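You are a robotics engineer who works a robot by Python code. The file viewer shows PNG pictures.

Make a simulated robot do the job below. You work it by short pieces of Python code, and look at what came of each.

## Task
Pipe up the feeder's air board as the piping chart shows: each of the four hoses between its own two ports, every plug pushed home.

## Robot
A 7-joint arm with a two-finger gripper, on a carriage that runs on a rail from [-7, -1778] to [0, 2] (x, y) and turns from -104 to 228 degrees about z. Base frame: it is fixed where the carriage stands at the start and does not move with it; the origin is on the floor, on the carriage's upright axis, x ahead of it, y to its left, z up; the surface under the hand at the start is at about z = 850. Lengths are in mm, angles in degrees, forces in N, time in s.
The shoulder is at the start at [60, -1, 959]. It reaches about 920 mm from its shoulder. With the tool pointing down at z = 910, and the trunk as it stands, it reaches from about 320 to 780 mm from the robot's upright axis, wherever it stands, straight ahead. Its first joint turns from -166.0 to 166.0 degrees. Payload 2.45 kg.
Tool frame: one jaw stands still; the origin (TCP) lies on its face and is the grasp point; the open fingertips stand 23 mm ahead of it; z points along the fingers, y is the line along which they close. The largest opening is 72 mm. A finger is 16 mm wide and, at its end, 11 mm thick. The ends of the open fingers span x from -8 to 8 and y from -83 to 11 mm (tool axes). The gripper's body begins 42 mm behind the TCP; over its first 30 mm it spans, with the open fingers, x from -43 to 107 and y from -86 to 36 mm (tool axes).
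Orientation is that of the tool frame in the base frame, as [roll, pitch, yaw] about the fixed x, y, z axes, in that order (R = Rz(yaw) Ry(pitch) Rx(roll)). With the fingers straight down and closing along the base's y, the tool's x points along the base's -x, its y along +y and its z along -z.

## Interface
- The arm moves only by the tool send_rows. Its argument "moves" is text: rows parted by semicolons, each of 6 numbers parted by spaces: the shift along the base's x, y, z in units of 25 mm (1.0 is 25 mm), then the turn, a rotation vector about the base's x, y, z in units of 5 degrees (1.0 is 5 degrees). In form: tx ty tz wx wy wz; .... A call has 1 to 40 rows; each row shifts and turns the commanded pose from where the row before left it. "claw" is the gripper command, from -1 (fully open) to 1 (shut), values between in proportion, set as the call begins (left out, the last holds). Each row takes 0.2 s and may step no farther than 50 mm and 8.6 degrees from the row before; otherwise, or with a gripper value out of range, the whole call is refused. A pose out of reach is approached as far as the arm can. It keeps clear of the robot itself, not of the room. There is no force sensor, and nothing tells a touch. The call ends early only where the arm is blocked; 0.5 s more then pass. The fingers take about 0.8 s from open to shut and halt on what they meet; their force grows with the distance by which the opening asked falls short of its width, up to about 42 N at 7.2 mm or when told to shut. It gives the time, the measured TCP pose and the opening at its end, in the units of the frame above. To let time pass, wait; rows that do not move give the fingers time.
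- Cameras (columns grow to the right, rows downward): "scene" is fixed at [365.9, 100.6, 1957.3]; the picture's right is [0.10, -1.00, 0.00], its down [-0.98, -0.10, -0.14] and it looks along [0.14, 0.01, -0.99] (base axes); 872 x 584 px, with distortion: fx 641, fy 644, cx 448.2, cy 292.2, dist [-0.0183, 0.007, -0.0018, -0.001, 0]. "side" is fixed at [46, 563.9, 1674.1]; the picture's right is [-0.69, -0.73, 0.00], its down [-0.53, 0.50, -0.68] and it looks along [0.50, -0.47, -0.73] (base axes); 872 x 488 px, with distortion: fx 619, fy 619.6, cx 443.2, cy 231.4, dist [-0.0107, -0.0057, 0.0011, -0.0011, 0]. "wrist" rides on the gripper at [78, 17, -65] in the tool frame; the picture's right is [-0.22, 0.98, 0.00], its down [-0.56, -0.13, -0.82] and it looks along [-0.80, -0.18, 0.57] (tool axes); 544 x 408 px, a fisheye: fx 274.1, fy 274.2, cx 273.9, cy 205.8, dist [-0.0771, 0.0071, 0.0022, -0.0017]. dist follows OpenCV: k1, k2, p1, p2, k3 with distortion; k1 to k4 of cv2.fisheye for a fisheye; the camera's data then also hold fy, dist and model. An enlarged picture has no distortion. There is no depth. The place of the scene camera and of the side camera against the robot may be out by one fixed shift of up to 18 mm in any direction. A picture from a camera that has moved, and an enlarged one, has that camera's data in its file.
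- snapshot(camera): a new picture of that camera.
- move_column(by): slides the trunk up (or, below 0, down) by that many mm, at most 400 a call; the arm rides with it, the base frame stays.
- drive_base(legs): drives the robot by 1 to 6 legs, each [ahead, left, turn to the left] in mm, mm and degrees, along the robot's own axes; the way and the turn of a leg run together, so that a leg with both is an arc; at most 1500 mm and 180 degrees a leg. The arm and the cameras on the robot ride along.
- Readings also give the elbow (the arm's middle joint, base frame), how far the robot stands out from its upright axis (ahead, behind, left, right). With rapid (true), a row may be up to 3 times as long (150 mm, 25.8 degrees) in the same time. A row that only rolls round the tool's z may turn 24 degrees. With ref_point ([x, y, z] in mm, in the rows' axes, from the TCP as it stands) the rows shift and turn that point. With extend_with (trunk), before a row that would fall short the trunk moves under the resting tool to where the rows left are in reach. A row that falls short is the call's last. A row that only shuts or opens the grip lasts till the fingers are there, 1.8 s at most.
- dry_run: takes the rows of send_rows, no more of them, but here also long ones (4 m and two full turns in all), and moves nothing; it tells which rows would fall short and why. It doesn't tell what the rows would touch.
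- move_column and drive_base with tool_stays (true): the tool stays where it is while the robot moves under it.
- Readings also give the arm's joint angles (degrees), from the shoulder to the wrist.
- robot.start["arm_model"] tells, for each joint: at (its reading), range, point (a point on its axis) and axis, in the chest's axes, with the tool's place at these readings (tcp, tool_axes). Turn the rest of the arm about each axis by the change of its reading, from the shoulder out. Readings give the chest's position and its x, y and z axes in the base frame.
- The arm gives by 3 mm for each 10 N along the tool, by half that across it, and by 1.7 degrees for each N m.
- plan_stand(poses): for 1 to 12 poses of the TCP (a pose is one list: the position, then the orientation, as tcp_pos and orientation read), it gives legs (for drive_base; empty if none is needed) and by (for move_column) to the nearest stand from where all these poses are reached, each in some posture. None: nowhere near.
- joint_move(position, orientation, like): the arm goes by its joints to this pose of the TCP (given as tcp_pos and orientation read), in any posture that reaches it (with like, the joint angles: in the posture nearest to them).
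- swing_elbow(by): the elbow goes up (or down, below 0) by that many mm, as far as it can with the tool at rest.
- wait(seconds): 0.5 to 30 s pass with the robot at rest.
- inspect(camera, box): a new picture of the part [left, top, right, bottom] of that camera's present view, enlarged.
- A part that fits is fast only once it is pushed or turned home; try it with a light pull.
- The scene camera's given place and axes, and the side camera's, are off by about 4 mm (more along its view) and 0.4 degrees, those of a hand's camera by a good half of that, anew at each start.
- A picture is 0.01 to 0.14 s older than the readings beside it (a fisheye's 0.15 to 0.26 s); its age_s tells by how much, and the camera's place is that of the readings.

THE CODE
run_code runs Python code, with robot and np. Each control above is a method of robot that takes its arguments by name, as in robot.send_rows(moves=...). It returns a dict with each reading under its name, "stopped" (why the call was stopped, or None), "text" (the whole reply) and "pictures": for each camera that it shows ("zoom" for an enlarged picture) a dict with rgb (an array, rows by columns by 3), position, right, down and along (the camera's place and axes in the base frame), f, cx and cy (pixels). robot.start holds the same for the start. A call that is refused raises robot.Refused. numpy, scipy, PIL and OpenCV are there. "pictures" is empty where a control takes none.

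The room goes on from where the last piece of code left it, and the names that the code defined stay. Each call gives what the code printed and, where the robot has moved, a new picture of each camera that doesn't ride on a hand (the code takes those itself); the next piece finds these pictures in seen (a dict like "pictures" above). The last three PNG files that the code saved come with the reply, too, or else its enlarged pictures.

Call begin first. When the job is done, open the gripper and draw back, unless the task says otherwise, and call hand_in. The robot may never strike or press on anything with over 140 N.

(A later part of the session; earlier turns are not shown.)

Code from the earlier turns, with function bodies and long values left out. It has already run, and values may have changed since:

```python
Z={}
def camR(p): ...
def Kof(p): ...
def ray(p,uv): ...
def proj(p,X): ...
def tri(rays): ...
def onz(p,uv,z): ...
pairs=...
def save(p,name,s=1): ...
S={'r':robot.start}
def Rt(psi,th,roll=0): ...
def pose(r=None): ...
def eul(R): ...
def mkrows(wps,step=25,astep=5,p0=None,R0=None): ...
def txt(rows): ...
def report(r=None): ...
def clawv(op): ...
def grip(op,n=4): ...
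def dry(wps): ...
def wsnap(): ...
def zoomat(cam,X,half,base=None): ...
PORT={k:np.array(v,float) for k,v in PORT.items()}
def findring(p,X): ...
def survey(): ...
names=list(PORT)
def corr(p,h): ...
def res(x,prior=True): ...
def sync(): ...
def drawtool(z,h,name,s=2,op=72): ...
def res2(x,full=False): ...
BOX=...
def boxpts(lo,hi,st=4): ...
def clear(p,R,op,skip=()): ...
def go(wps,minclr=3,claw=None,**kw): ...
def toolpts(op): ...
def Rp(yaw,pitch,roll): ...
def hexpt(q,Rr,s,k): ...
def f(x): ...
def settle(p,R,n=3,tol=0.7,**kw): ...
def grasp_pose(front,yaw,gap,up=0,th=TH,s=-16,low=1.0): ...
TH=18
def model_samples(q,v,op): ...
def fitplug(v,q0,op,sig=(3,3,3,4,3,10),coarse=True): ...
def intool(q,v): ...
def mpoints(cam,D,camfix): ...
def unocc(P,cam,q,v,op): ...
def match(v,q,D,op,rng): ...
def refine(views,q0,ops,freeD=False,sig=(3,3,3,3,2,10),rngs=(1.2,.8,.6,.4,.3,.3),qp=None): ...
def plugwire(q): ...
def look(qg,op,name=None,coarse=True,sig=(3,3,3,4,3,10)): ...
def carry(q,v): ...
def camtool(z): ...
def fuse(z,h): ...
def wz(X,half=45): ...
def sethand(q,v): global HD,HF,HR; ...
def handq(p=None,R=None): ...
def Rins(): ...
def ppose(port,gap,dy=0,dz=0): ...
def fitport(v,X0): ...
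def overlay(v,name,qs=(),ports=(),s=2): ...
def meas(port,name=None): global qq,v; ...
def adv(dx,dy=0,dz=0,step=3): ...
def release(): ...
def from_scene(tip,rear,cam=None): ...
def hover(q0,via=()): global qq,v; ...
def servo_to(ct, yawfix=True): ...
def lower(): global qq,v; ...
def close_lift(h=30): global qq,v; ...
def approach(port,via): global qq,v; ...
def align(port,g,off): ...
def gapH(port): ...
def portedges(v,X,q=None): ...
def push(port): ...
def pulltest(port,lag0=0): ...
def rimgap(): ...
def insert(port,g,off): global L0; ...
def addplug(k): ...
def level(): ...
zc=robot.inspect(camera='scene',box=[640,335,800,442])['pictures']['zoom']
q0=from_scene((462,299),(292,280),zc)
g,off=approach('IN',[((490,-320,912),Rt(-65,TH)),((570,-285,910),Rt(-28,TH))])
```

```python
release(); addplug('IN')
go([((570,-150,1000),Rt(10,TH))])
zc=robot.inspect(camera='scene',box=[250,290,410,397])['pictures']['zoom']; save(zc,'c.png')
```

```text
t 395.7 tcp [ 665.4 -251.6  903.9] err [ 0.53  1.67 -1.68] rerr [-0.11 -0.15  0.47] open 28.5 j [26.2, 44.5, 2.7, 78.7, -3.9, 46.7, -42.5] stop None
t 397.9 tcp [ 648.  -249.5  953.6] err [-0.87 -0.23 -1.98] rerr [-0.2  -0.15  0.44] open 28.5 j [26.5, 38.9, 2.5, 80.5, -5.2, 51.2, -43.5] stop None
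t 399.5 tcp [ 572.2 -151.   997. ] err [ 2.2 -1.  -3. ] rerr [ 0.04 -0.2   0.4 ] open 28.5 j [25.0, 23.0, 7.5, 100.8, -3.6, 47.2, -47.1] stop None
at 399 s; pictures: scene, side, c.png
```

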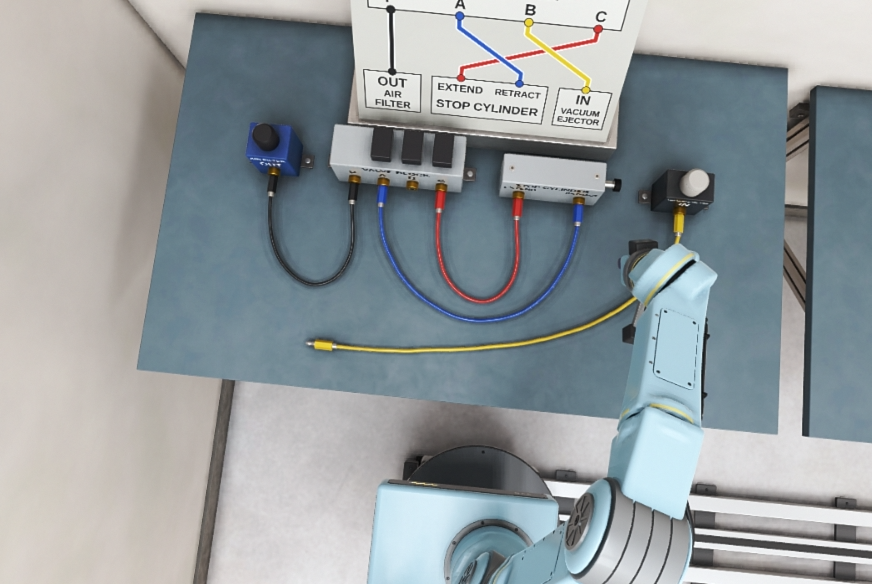

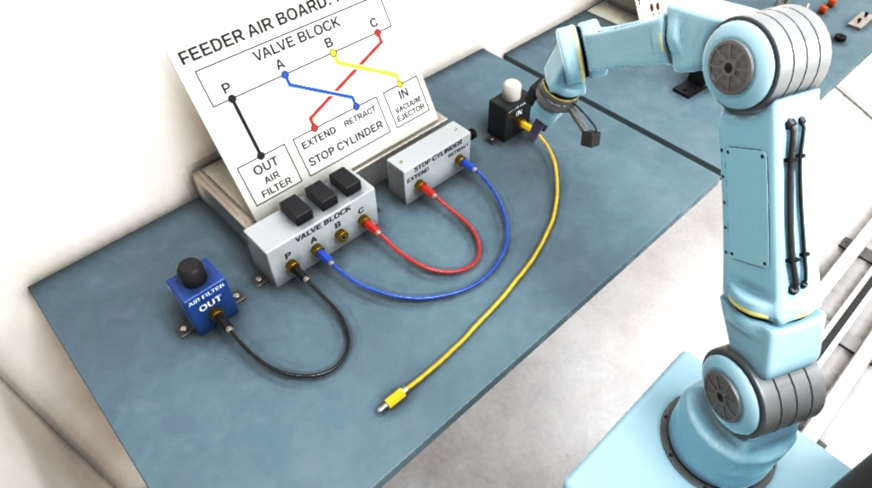

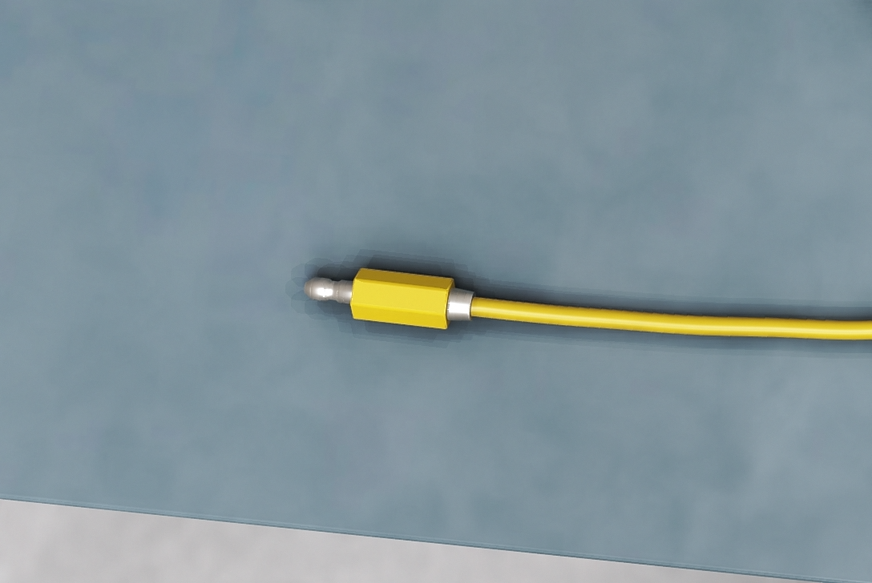

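```python
q0=from_scene((304,288),(472,306),zc); q0[1]-=2; print(q0)
p,R=grasp_pose(q0[:3],q0[3],4,th=TH); print(dry([((500,150,1000),Rt(60,TH)),(p+[0,0,70],R),(p,R)]))
hover(q0,[((500,150,1000),Rt(60,TH))])
lower()
```

```text
[412.65 336.22 857.    89.48   0.     0.  ]
every row is in reach
t 405.3 tcp [401.8 313.7 897.6] err [ 1.45 -0.67  0.25] rerr [ 0.3  -0.    0.42] open 28.5 j [-11.8, 28.6, 32.4, 119.1, -9.2, 28.1, -55.8] stop None
q [414.62 336.97 858.    89.42   0.61  -0.63] score 0.64 e 0.45 centre_t [  4.5  -12.72  39.94] dir_t [-0.953, -0.008, 0.304] axis above corner -14.99
q [414.76 335.75 857.33  89.38   0.53  -0.5 ] score 0.64 e 0.35 centre_t [  0.36 -13.49  24.93] dir_t [-0.955, 0.0, 0.298] axis above corner 0.51
q [414.16 335.93 857.22  89.49   0.56   0.01] score 0.65 e 0.30 centre_t [-1.77 -9.71 20.6 ] dir_t [-0.955, 0.002, 0.297] axis above corner 5.28
t 408.5 tcp [404.  313.4 875.5] err [ 0.41 -1.28 -2.21] rerr [ 0.09 -0.28  0.33] open 28.5 j [-13.6, 30.7, 30.2, 119.5, -9.9, 25.1, -53.9] stop None
at 409 s; pictures: scene, side, a.png
```

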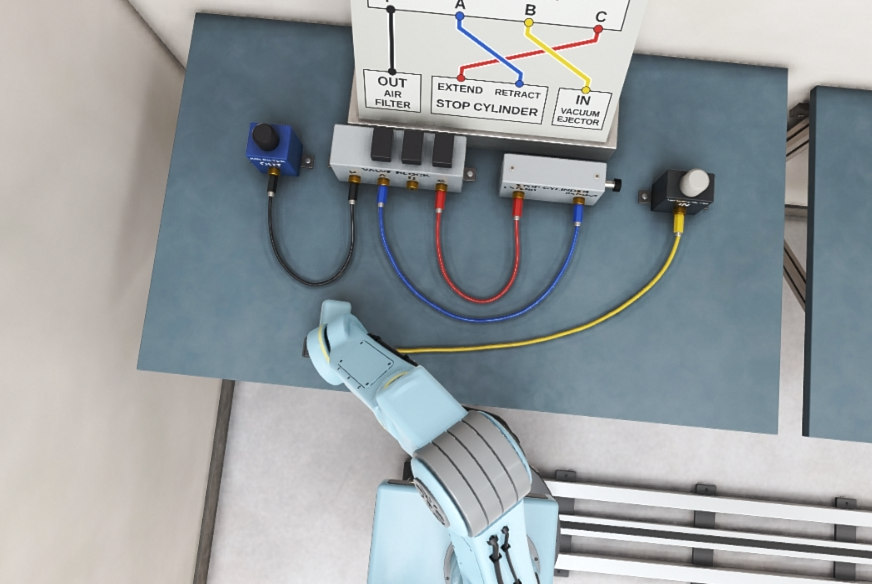

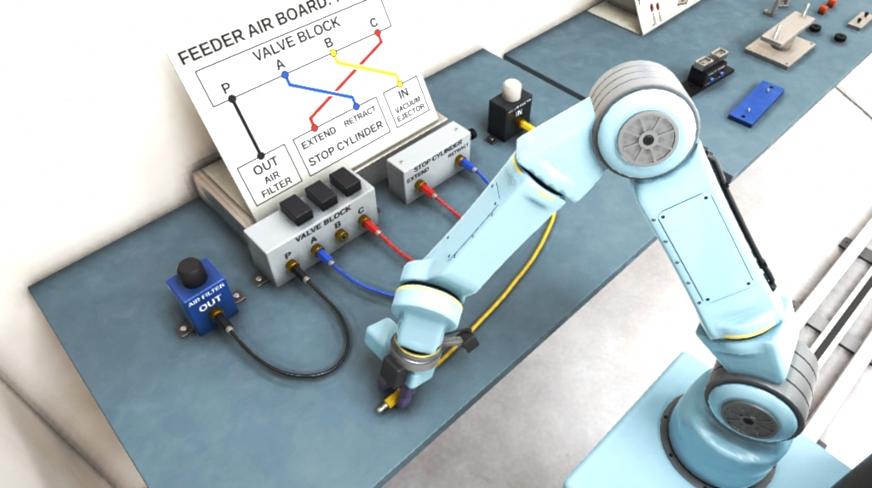

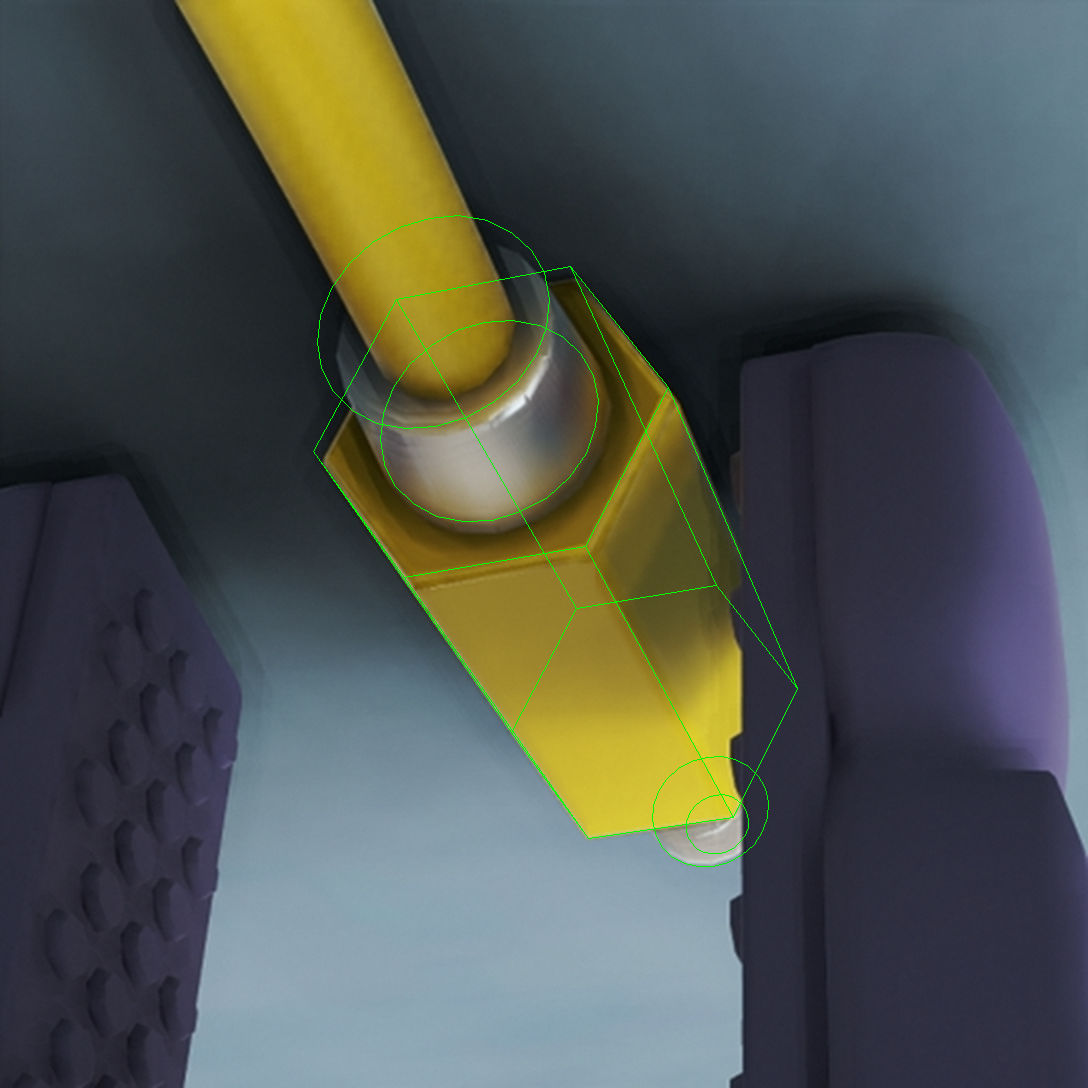

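```python
close_lift(70)
g,off=approach('B',[((500,262,955),Rt(55,TH)),((580,215,945),Rt(15,TH)),((608,206,922),Rt(2,TH))])
```

```text
t 409.9 tcp [406.1 314.2 876.6] err [ 1.39 -0.88 -0.72] rerr [0.29 0.01 0.42] open 19.4 j [-13.1, 31.1, 30.7, 119.2, -9.7, 25.3, -54.4] stop None
t 411.5 tcp [406.1 314.2 876.6] err [ 1.39 -0.88 -0.72] rerr [0.29 0.01 0.42] open 14.7 j [-13.1, 31.1, 30.7, 119.2, -9.7, 25.3, -54.4] stop None
q [412.83 336.18 926.68  89.84   0.22  -0.34] score 0.62 e 0.38 centre_t [-1.25 -7.67 20.22] dir_t [-0.952, 0.007, 0.307] axis above corner 5.51
t 421.7 tcp [642.9 203.3 902.2] err [ 1.1  -3.12 -2.56] rerr [-0.1  -0.22  0.2 ] open 14.7 j [-27.1, 39.7, -9.1, 89.3, -11.5, 39.9, 11.8] stop None
settled [642.8 206.5 904.7] err [ 1.    0.08 -0.06] [-0.09  0.18 -0.2 ] open 14.7
q [664.72 198.48 885.96  -0.67  -1.13  -0.47] score 0.72 e 0.36 centre_t [-1.11 -7.53 19.91] dir_t [-0.947, 0.0, 0.322] axis above corner 5.71
gap 27.4 tipoff yz [-0.38 -0.22] byreading [-0.38 -0.22] [0, 11, 0] ang [-0.68 -1.12 -0.5 ] slip [-0.02 -0.    0.01] e 0.36 lag [-0.12  2.36  1.57] rl [-0.23 -0.15  0.02] op 14.7
at 424 s; pictures: scene, side, b.png, a.png
```

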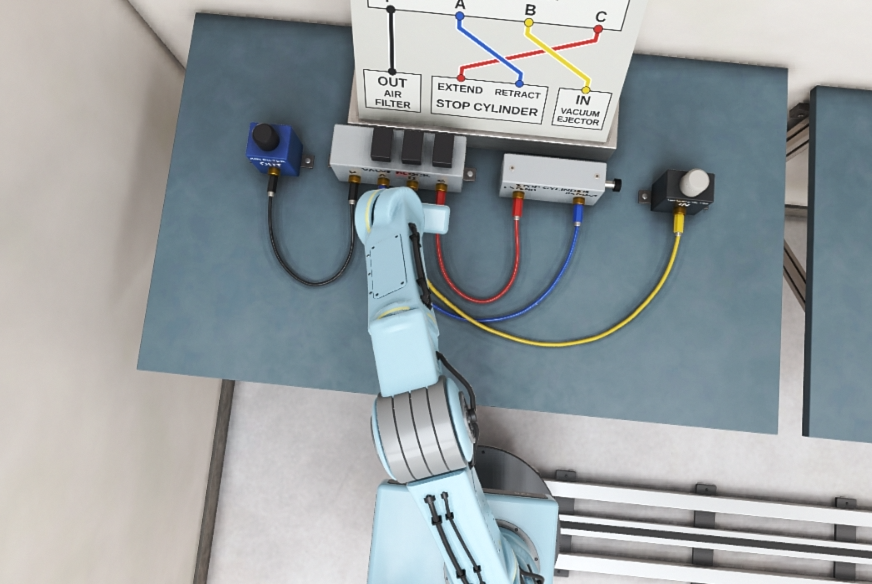

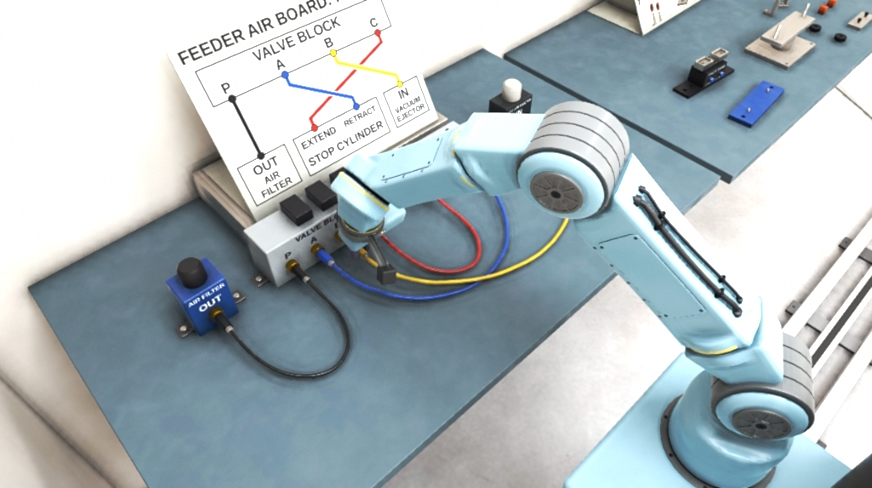

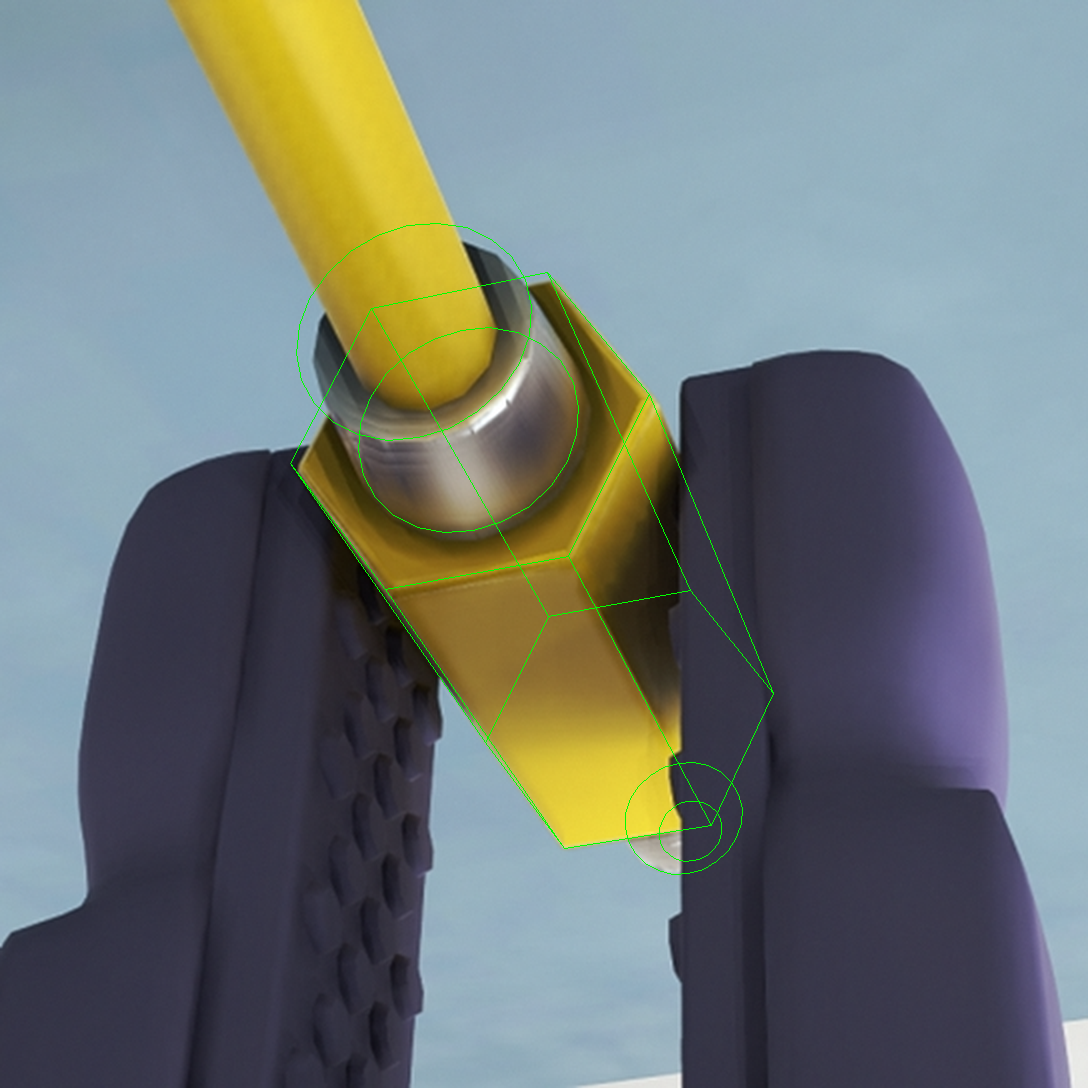

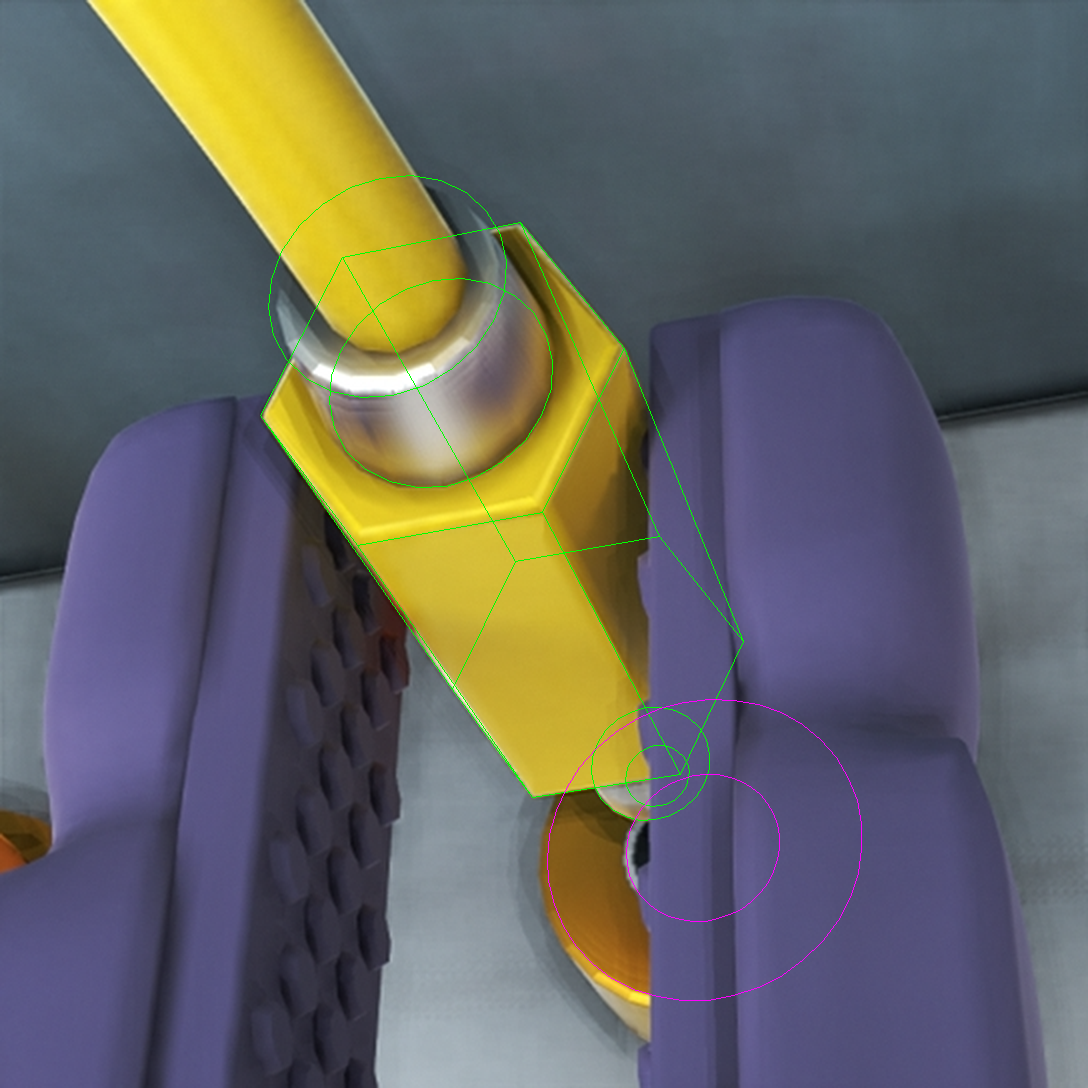

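```python
level(); g,off=meas('B'); insert('B',g,off)
```

```text
gap 27.4 tipoff yz [ 0.19 -0.77] byreading [ 0.02 -0.9 ] [10, 11, 1] ang [-0.17 -0.18 -0.36] slip [-0.01 -0.01  0.01] e 0.37 lag [-0.07  2.1   2.27] rl [-0.11 -0.23  0.19] op 14.7
gap 21.3 tipoff yz [-0.32  0.07] byreading [-0.67 -0.97] [8, 7, 4] ang [-0.21 -0.16 -0.35] slip [ 0.04  0.03 -0.1 ] e 0.35 lag [0.11 2.6  3.09] rl [-0.15 -0.21  0.16] op 14.7
gap 18.2 tipoff yz [0.33 0.18] byreading [ 0.09 -0.64] [11, 5, 6] ang [-0.21 -0.1  -0.32] slip [ 0.   -0.   -0.02] e 0.36 lag [-0.14  2.08  2.68] rl [-0.1  -0.28  0.17] op 14.7
gap 14.3 tipoff yz [-0.17  0.87] byreading [-0.17  0.87] [0, 0, 11] ang [-0.28 -0.26 -0.35] slip [ 0.03 -0.04 -0.01] e 0.38 lag [-0.01  2.27  1.06] rl [-0.12 -0.17  0.17] op 14.7
   gapH 14.3 lag -0.0
gap 11.4 tipoff yz [-0.45  0.31] byreading [1.03 0.74] [0, 0, 13] ang [-0.36 -0.36 -0.37] slip [ 0.01 -0.02 -0.  ] e 0.37 lag [0.96 0.98 1.12] rl [-0.19 -0.03  0.05] op 14.7
   gapH 11.3 lag 1.0
gap 7.7 tipoff yz [ 0.46 -0.02] byreading [ 0.46 -0.02] [0, 0, 8] ang [-0.39 -0.29 -0.4 ] slip [-0.03 -0.07  0.03] e 0.38 lag [1.34 1.51 1.9 ] rl [-0.16 -0.06  0.1 ] op 14.7
   gapH 7.7 lag 1.3
gap 6.1 tipoff yz [0.61 0.38] byreading [0.61 0.38] [0, 0, 8] ang [-0.45 -0.63 -0.33] slip [ 0.01 -0.01 -0.09] e 0.36 lag [3.58 1.36 1.36] rl [-0.13  0.31  0.01] op 14.7
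   gapH 6.1 lag 3.6
gap 1.5 tipoff yz [-0.08  0.04] byreading [-0.08  0.04] 0 ang [-0.58 -0.62 -0.36] slip [ 0.02 -0.04  0.01] e 0.36 lag [3.01 1.89 1.66] rl [-0.21  0.2  -0.14] op 14.7
   gapH 1.5 lag 3.0
gap 1.4 tipoff yz [-0.08  0.11] byreading [-0.08  0.11] 0 ang [-0.64 -0.63 -0.36] slip [ 0.02 -0.06  0.01] e 0.36 lag [4.93 1.83 1.58] rl [-0.24  0.23 -0.18] op 14.7
   gapH 1.4 lag 4.9
gap 1.1 tipoff yz [-0.43  0.55] byreading [-0.43  0.55] 0 ang [-0.75 -0.78 -0.49] slip [ 0.03 -0.08  0.  ] e 0.37 lag [6.53 2.06 1.07] rl [-0.38  0.37 -0.23] op 14.7
   gapH 1.1 lag 6.5
gap 1.1 tipoff yz [-0.19  0.2 ] byreading [-0.19  0.2 ] 0 ang [-0.91 -1.   -0.52] slip [ 0.08 -0.09 -0.11] e 0.38 lag [8.28 1.73 1.25] rl [-0.33  0.9  -0.34] op 14.7
   gapH 1.0 lag 8.3
rim [ 9.94 10.02 10.4 ] [ 9.94 10.02 10.4 ]
gap 1.4 tipoff yz [-0.51  0.07] byreading [-0.51  0.07] 0 ang [-0.44  0.51 -0.39] slip [ 0.08 -0.08 -0.12] e 0.38 lag [-1.86  2.44  2.33] rl [-0.26 -0.61  0.15] op 14.7
   after pull gapH 1.2
rim after pull [10.16 10.3  10.76]
at 437 s; pictures: scene, side, a.png, b.png, c.png
```

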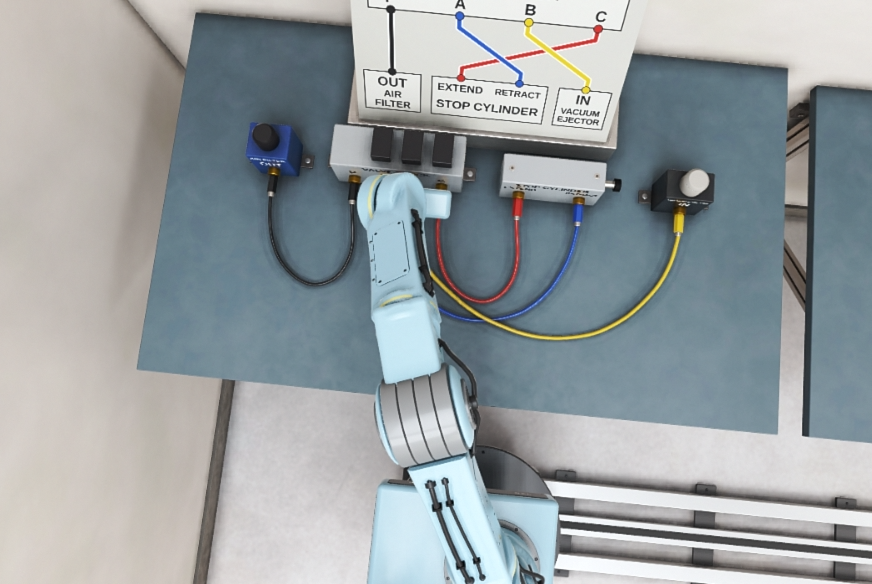

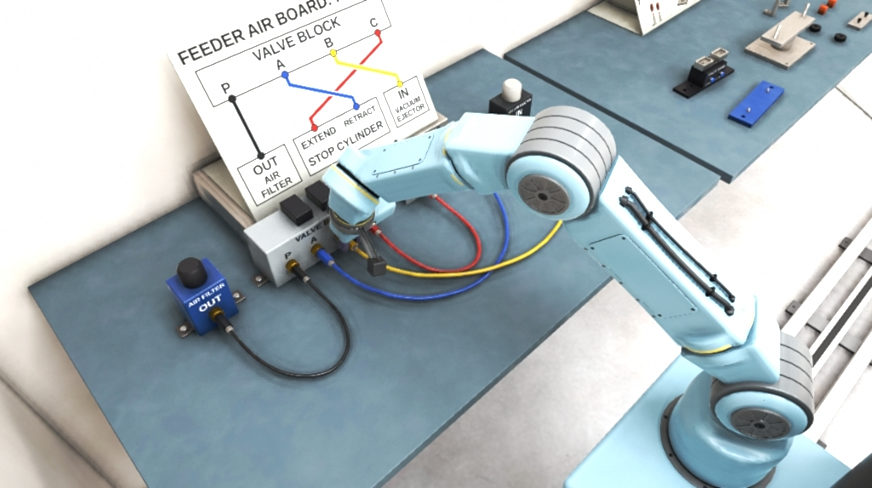

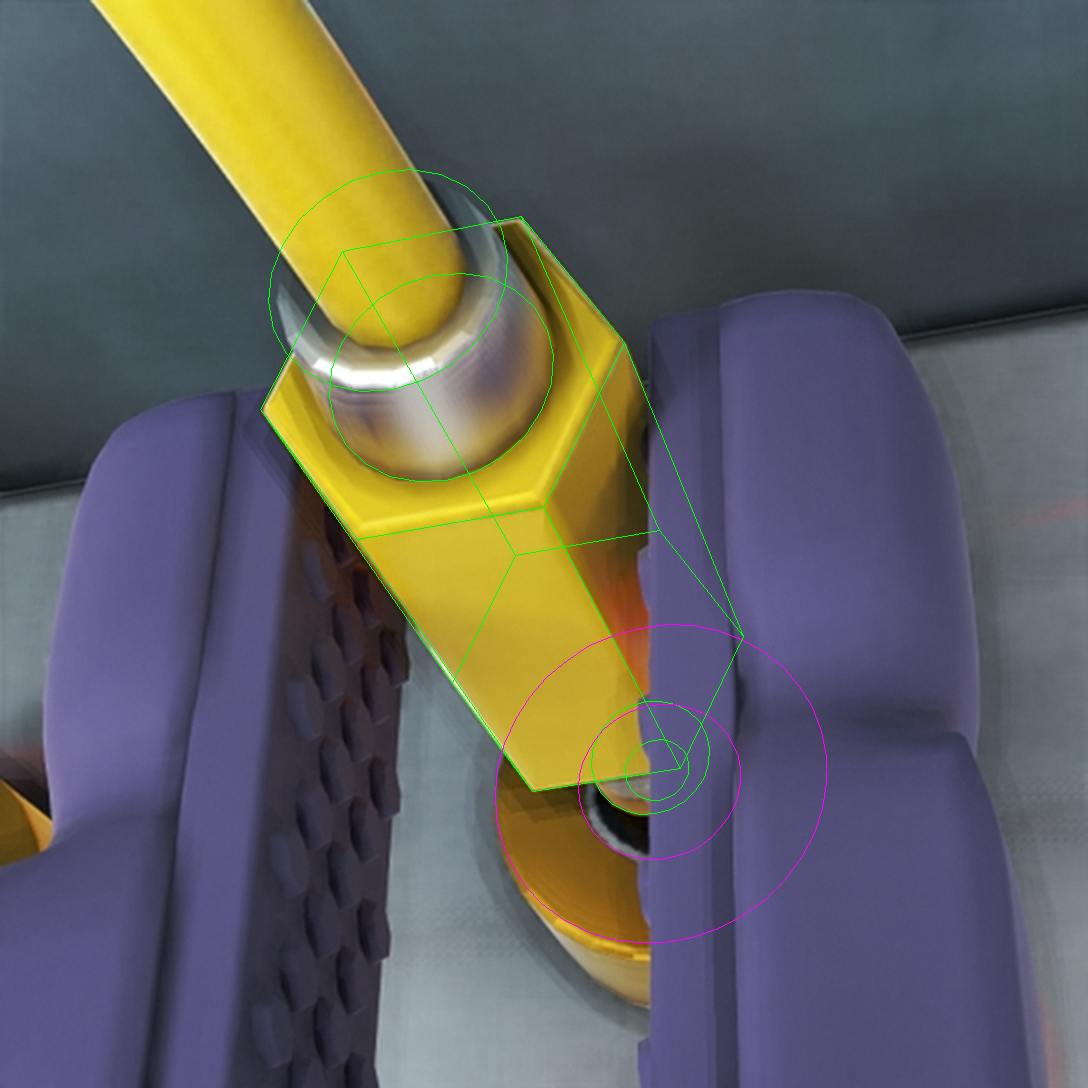

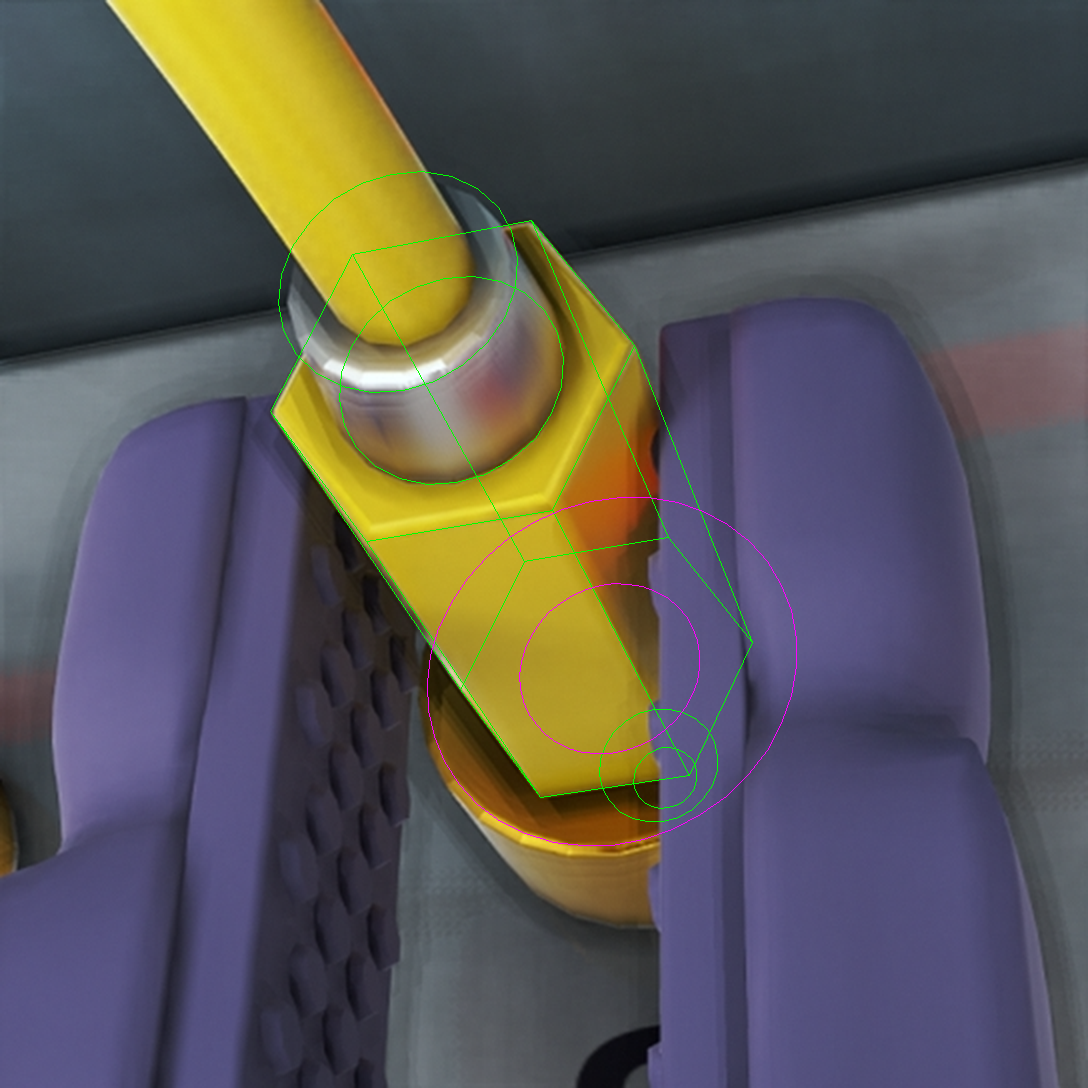

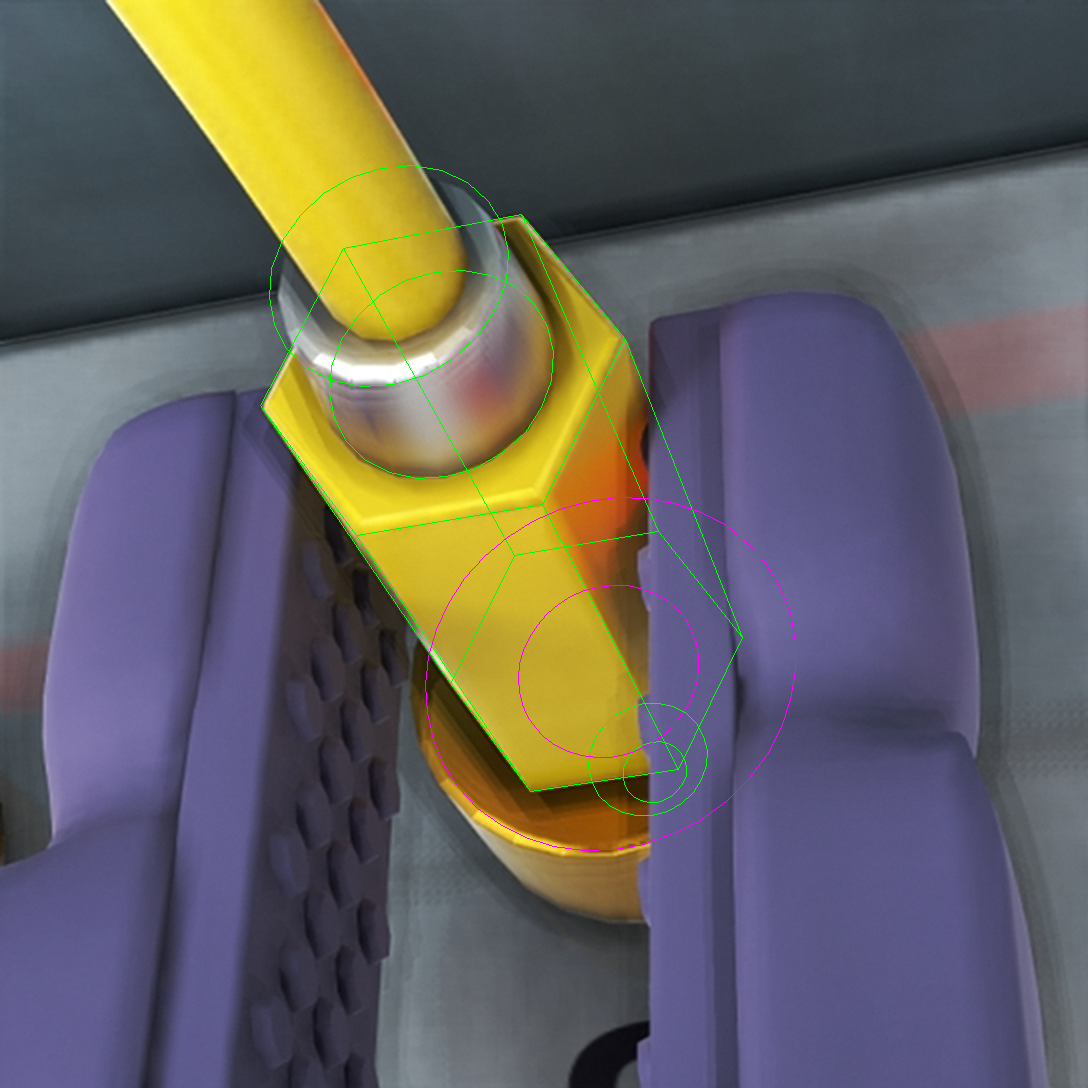

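```python
release(); addplug('B')
go([((620,206,1000),Rt(0,10))]); grip(72,4)
tiles={}
for y,ks in ((440,['OUT']),(290,['P','A']),(195,['B','C']),(30,['EXT']),(-70,['RET']),(-245,['IN'])):
    go([((600 if y>400 else 640,y+20,1005),Rt(0,12 if y>400 else 5))],quiet=True); S['r']=robot.wait(seconds=0.5)
    for k in ks:
        z=wz(PORT[k]-[12,0,0],45); tiles[k]=z
        q_,_=fitplug(z,np.r_[PORT[k],-.2,0,0],72,sig=(2,2,1,2,2,10)); q_,_,e=refine([z],q_,[72],sig=(3,1,.5,2,1,10),qp=np.r_[PORT[k],-.2,0,q_[5]])
        print(k,q_[:3]-PORT[k],q_[3:])
sheet=np.zeros((1088,2176,3),np.uint8)
for i,k in enumerate(names): sheet[544*(i//4):544*(i//4+1),544*(i%4):544*(i%4+1)]=tiles[k]['rgb'][::-1,::-1]
save(sheet,'a.png',.7)
go([((500,130,1130),Rt(0,30))]); S['r']=robot.wait(seconds=0.5); w=wsnap(); save(w['rgb'][::-1,::-1].copy(),'b.png',2)
```

```text
t 438.7 tcp [668.7 208.3 905.7] err [-0.33 -0.08 -0.77] rerr [ 0.15 -0.1  -0.07] open 28.5 j [-25.7, 42.8, -8.5, 82.6, -11.9, 43.4, 9.9] stop None
t 440.9 tcp [651.8 211.7 952.5] err [-1.23 -0.68 -3.97] rerr [ 0.15 -0.1   0.03] open 28.5 j [-27.3, 37.6, -9.2, 83.3, -13.8, 48.8, 9.0] stop None
t 441.9 tcp [620.1 206.2 999.5] err [ 0.1  0.2 -0.5] rerr [ 0.  -0.1 -0. ] open 28.5 j [-26.2, 33.6, -7.9, 80.8, -16.8, 66.0, 1.4] stop None
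t 443.2 tcp [620.2 206.2 999.2] err [ 0.2  0.2 -0.8] rerr [ 0.  0. -0.] open 71.9 j [-26.1, 33.7, -7.9, 80.7, -16.9, 66.1, 1.3] stop None
OUT [ 0.29  0.7  -0.06] [0.6  1.28 2.2 ]
P [ 0.43  0.44 -0.43] [0.93 0.9  3.01]
A [ 0.3   0.47 -0.03] [ 0.34  0.66 -1.21]
B [-1.07  0.26  0.13] [-0.4   0.15 -1.4 ]
C [-0.85  0.18 -0.07] [ 0.15  0.95 -0.8 ]
EXT [0.53 0.01 0.14] [ 0.2   0.49 -1.12]
RET [ 0.34 -0.44  0.32] [ 0.48  0.73 -0.11]
IN [0.09 0.69 0.12] [-0.22  0.3  -2.89]
t 460.5 tcp [ 500.1  126.9 1131.3] err [ 0.1 -3.1  1.3] rerr [-0.09 -0.   -0.05] open 71.9 j [-20.2, 2.3, -0.1, 107.7, -28.0, 49.5, 15.9] stop None
at 461 s; pictures: scene, side, a.png, b.png
```

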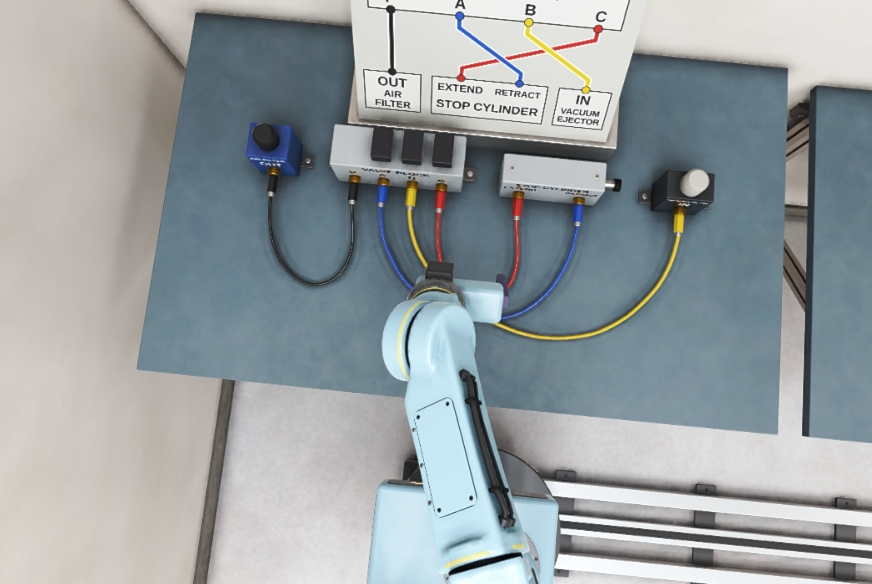

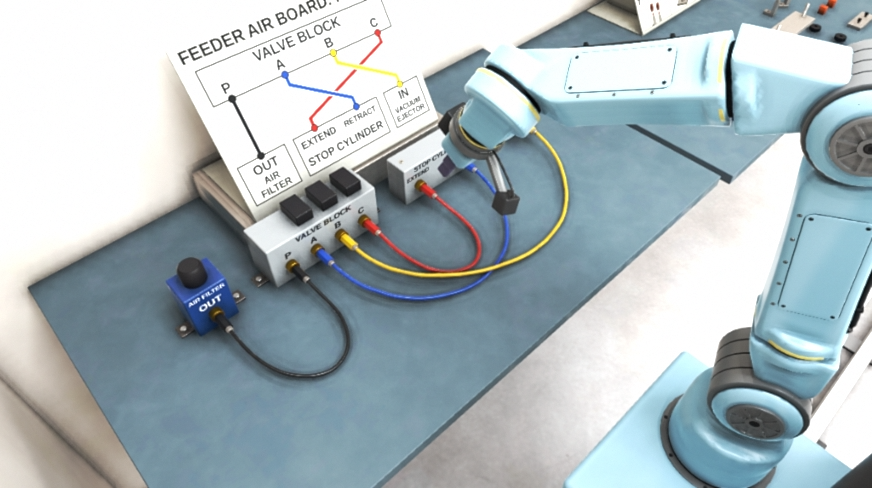

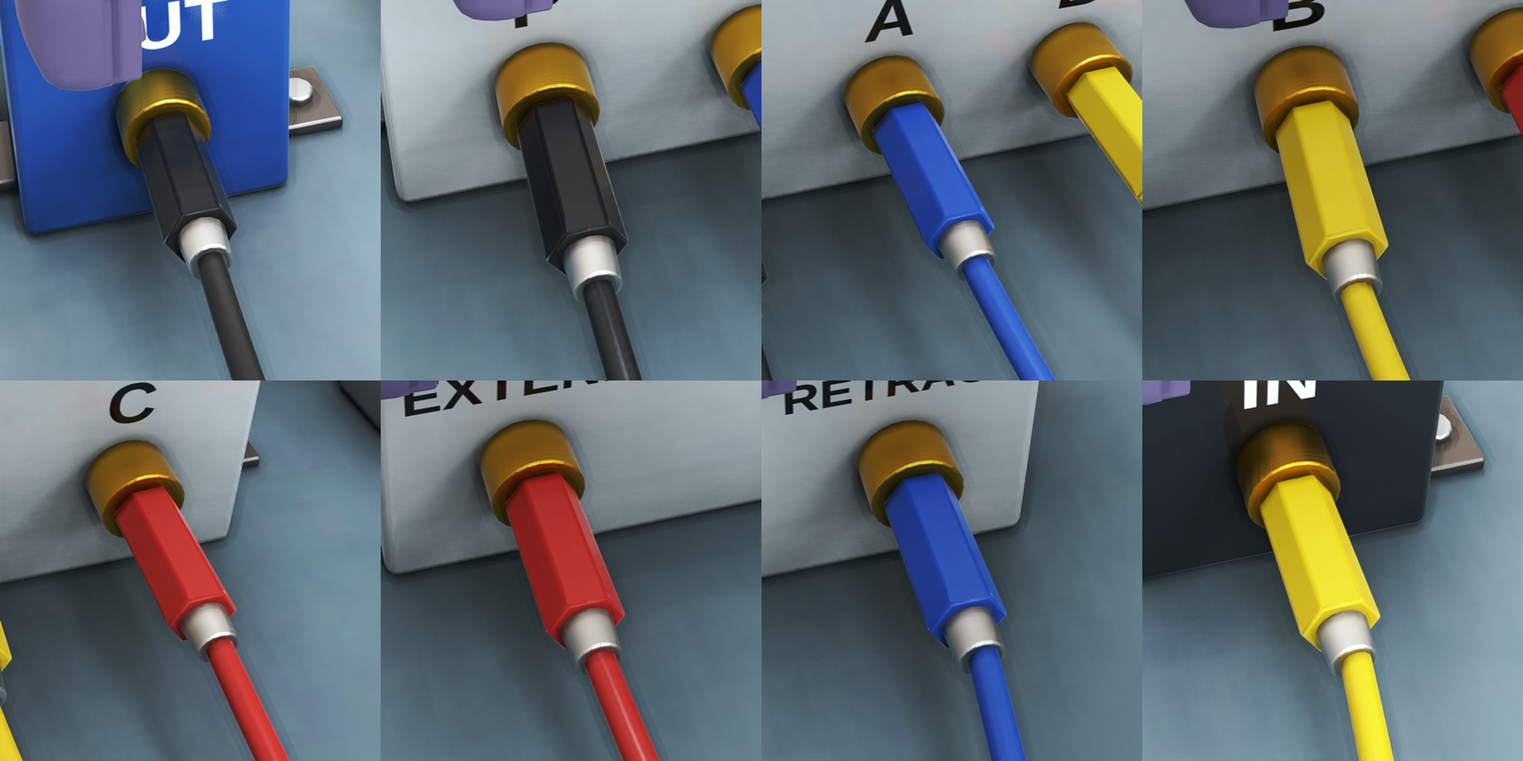

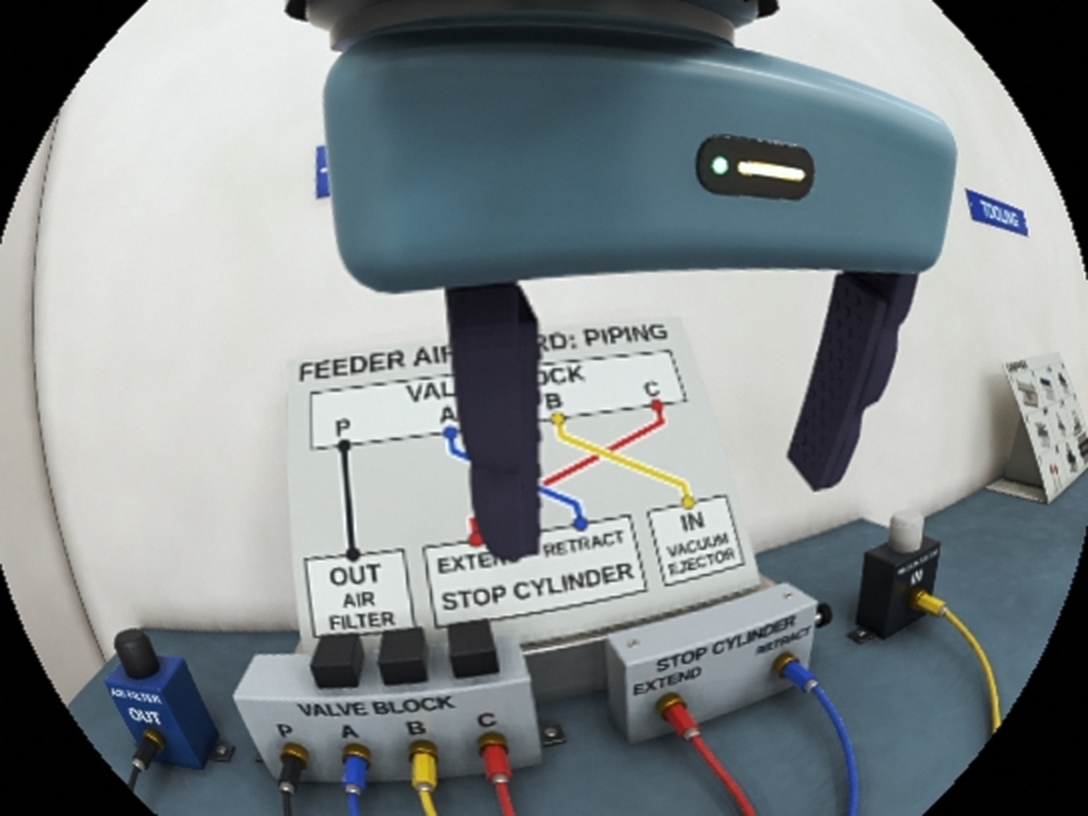

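```python
go([((430,-210,1160),Rt(0,0))]); S['r']=robot.wait(seconds=3)
z=zoomat('scene',(PORT['A']+PORT['B'])/2-[12,0,0],72); save(z,'a.png',1.5)
z['tcp']=np.array([0,0,0.]); z['R']=np.eye(3)
for k in ('P','A','B','C'):
    X0=onz(Z['s1'],pairs[k][0][1],886)
    q_,_,e=refine([z],np.r_[X0,-.2,0,0],[72],sig=(3,2,.05,2,.3,2),rngs=(2,1.5,1,.8,.6)); print(k,'hex front vs port face',q_[:3]-X0)
save(robot.inspect(camera='side',box=[150,60,600,400])['pictures']['zoom'],'b.png')
```

```text
t 464.2 tcp [ 429.  -212.4 1160.6] err [-1.  -2.4  0.6] rerr [ 0.1 -0.3  0.2] open 71.9 j [9.8, 9.5, -24.0, 89.9, -25.6, 97.6, -64.1] stop None
P hex front vs port face [-0.15  0.14  0.  ]
A hex front vs port face [-0.   -0.14  0.  ]
B hex front vs port face [0.29 0.29 0.  ]
C hex front vs port face [0. 0. 0.]
at 467 s; pictures: scene, side, a.png, b.png
```

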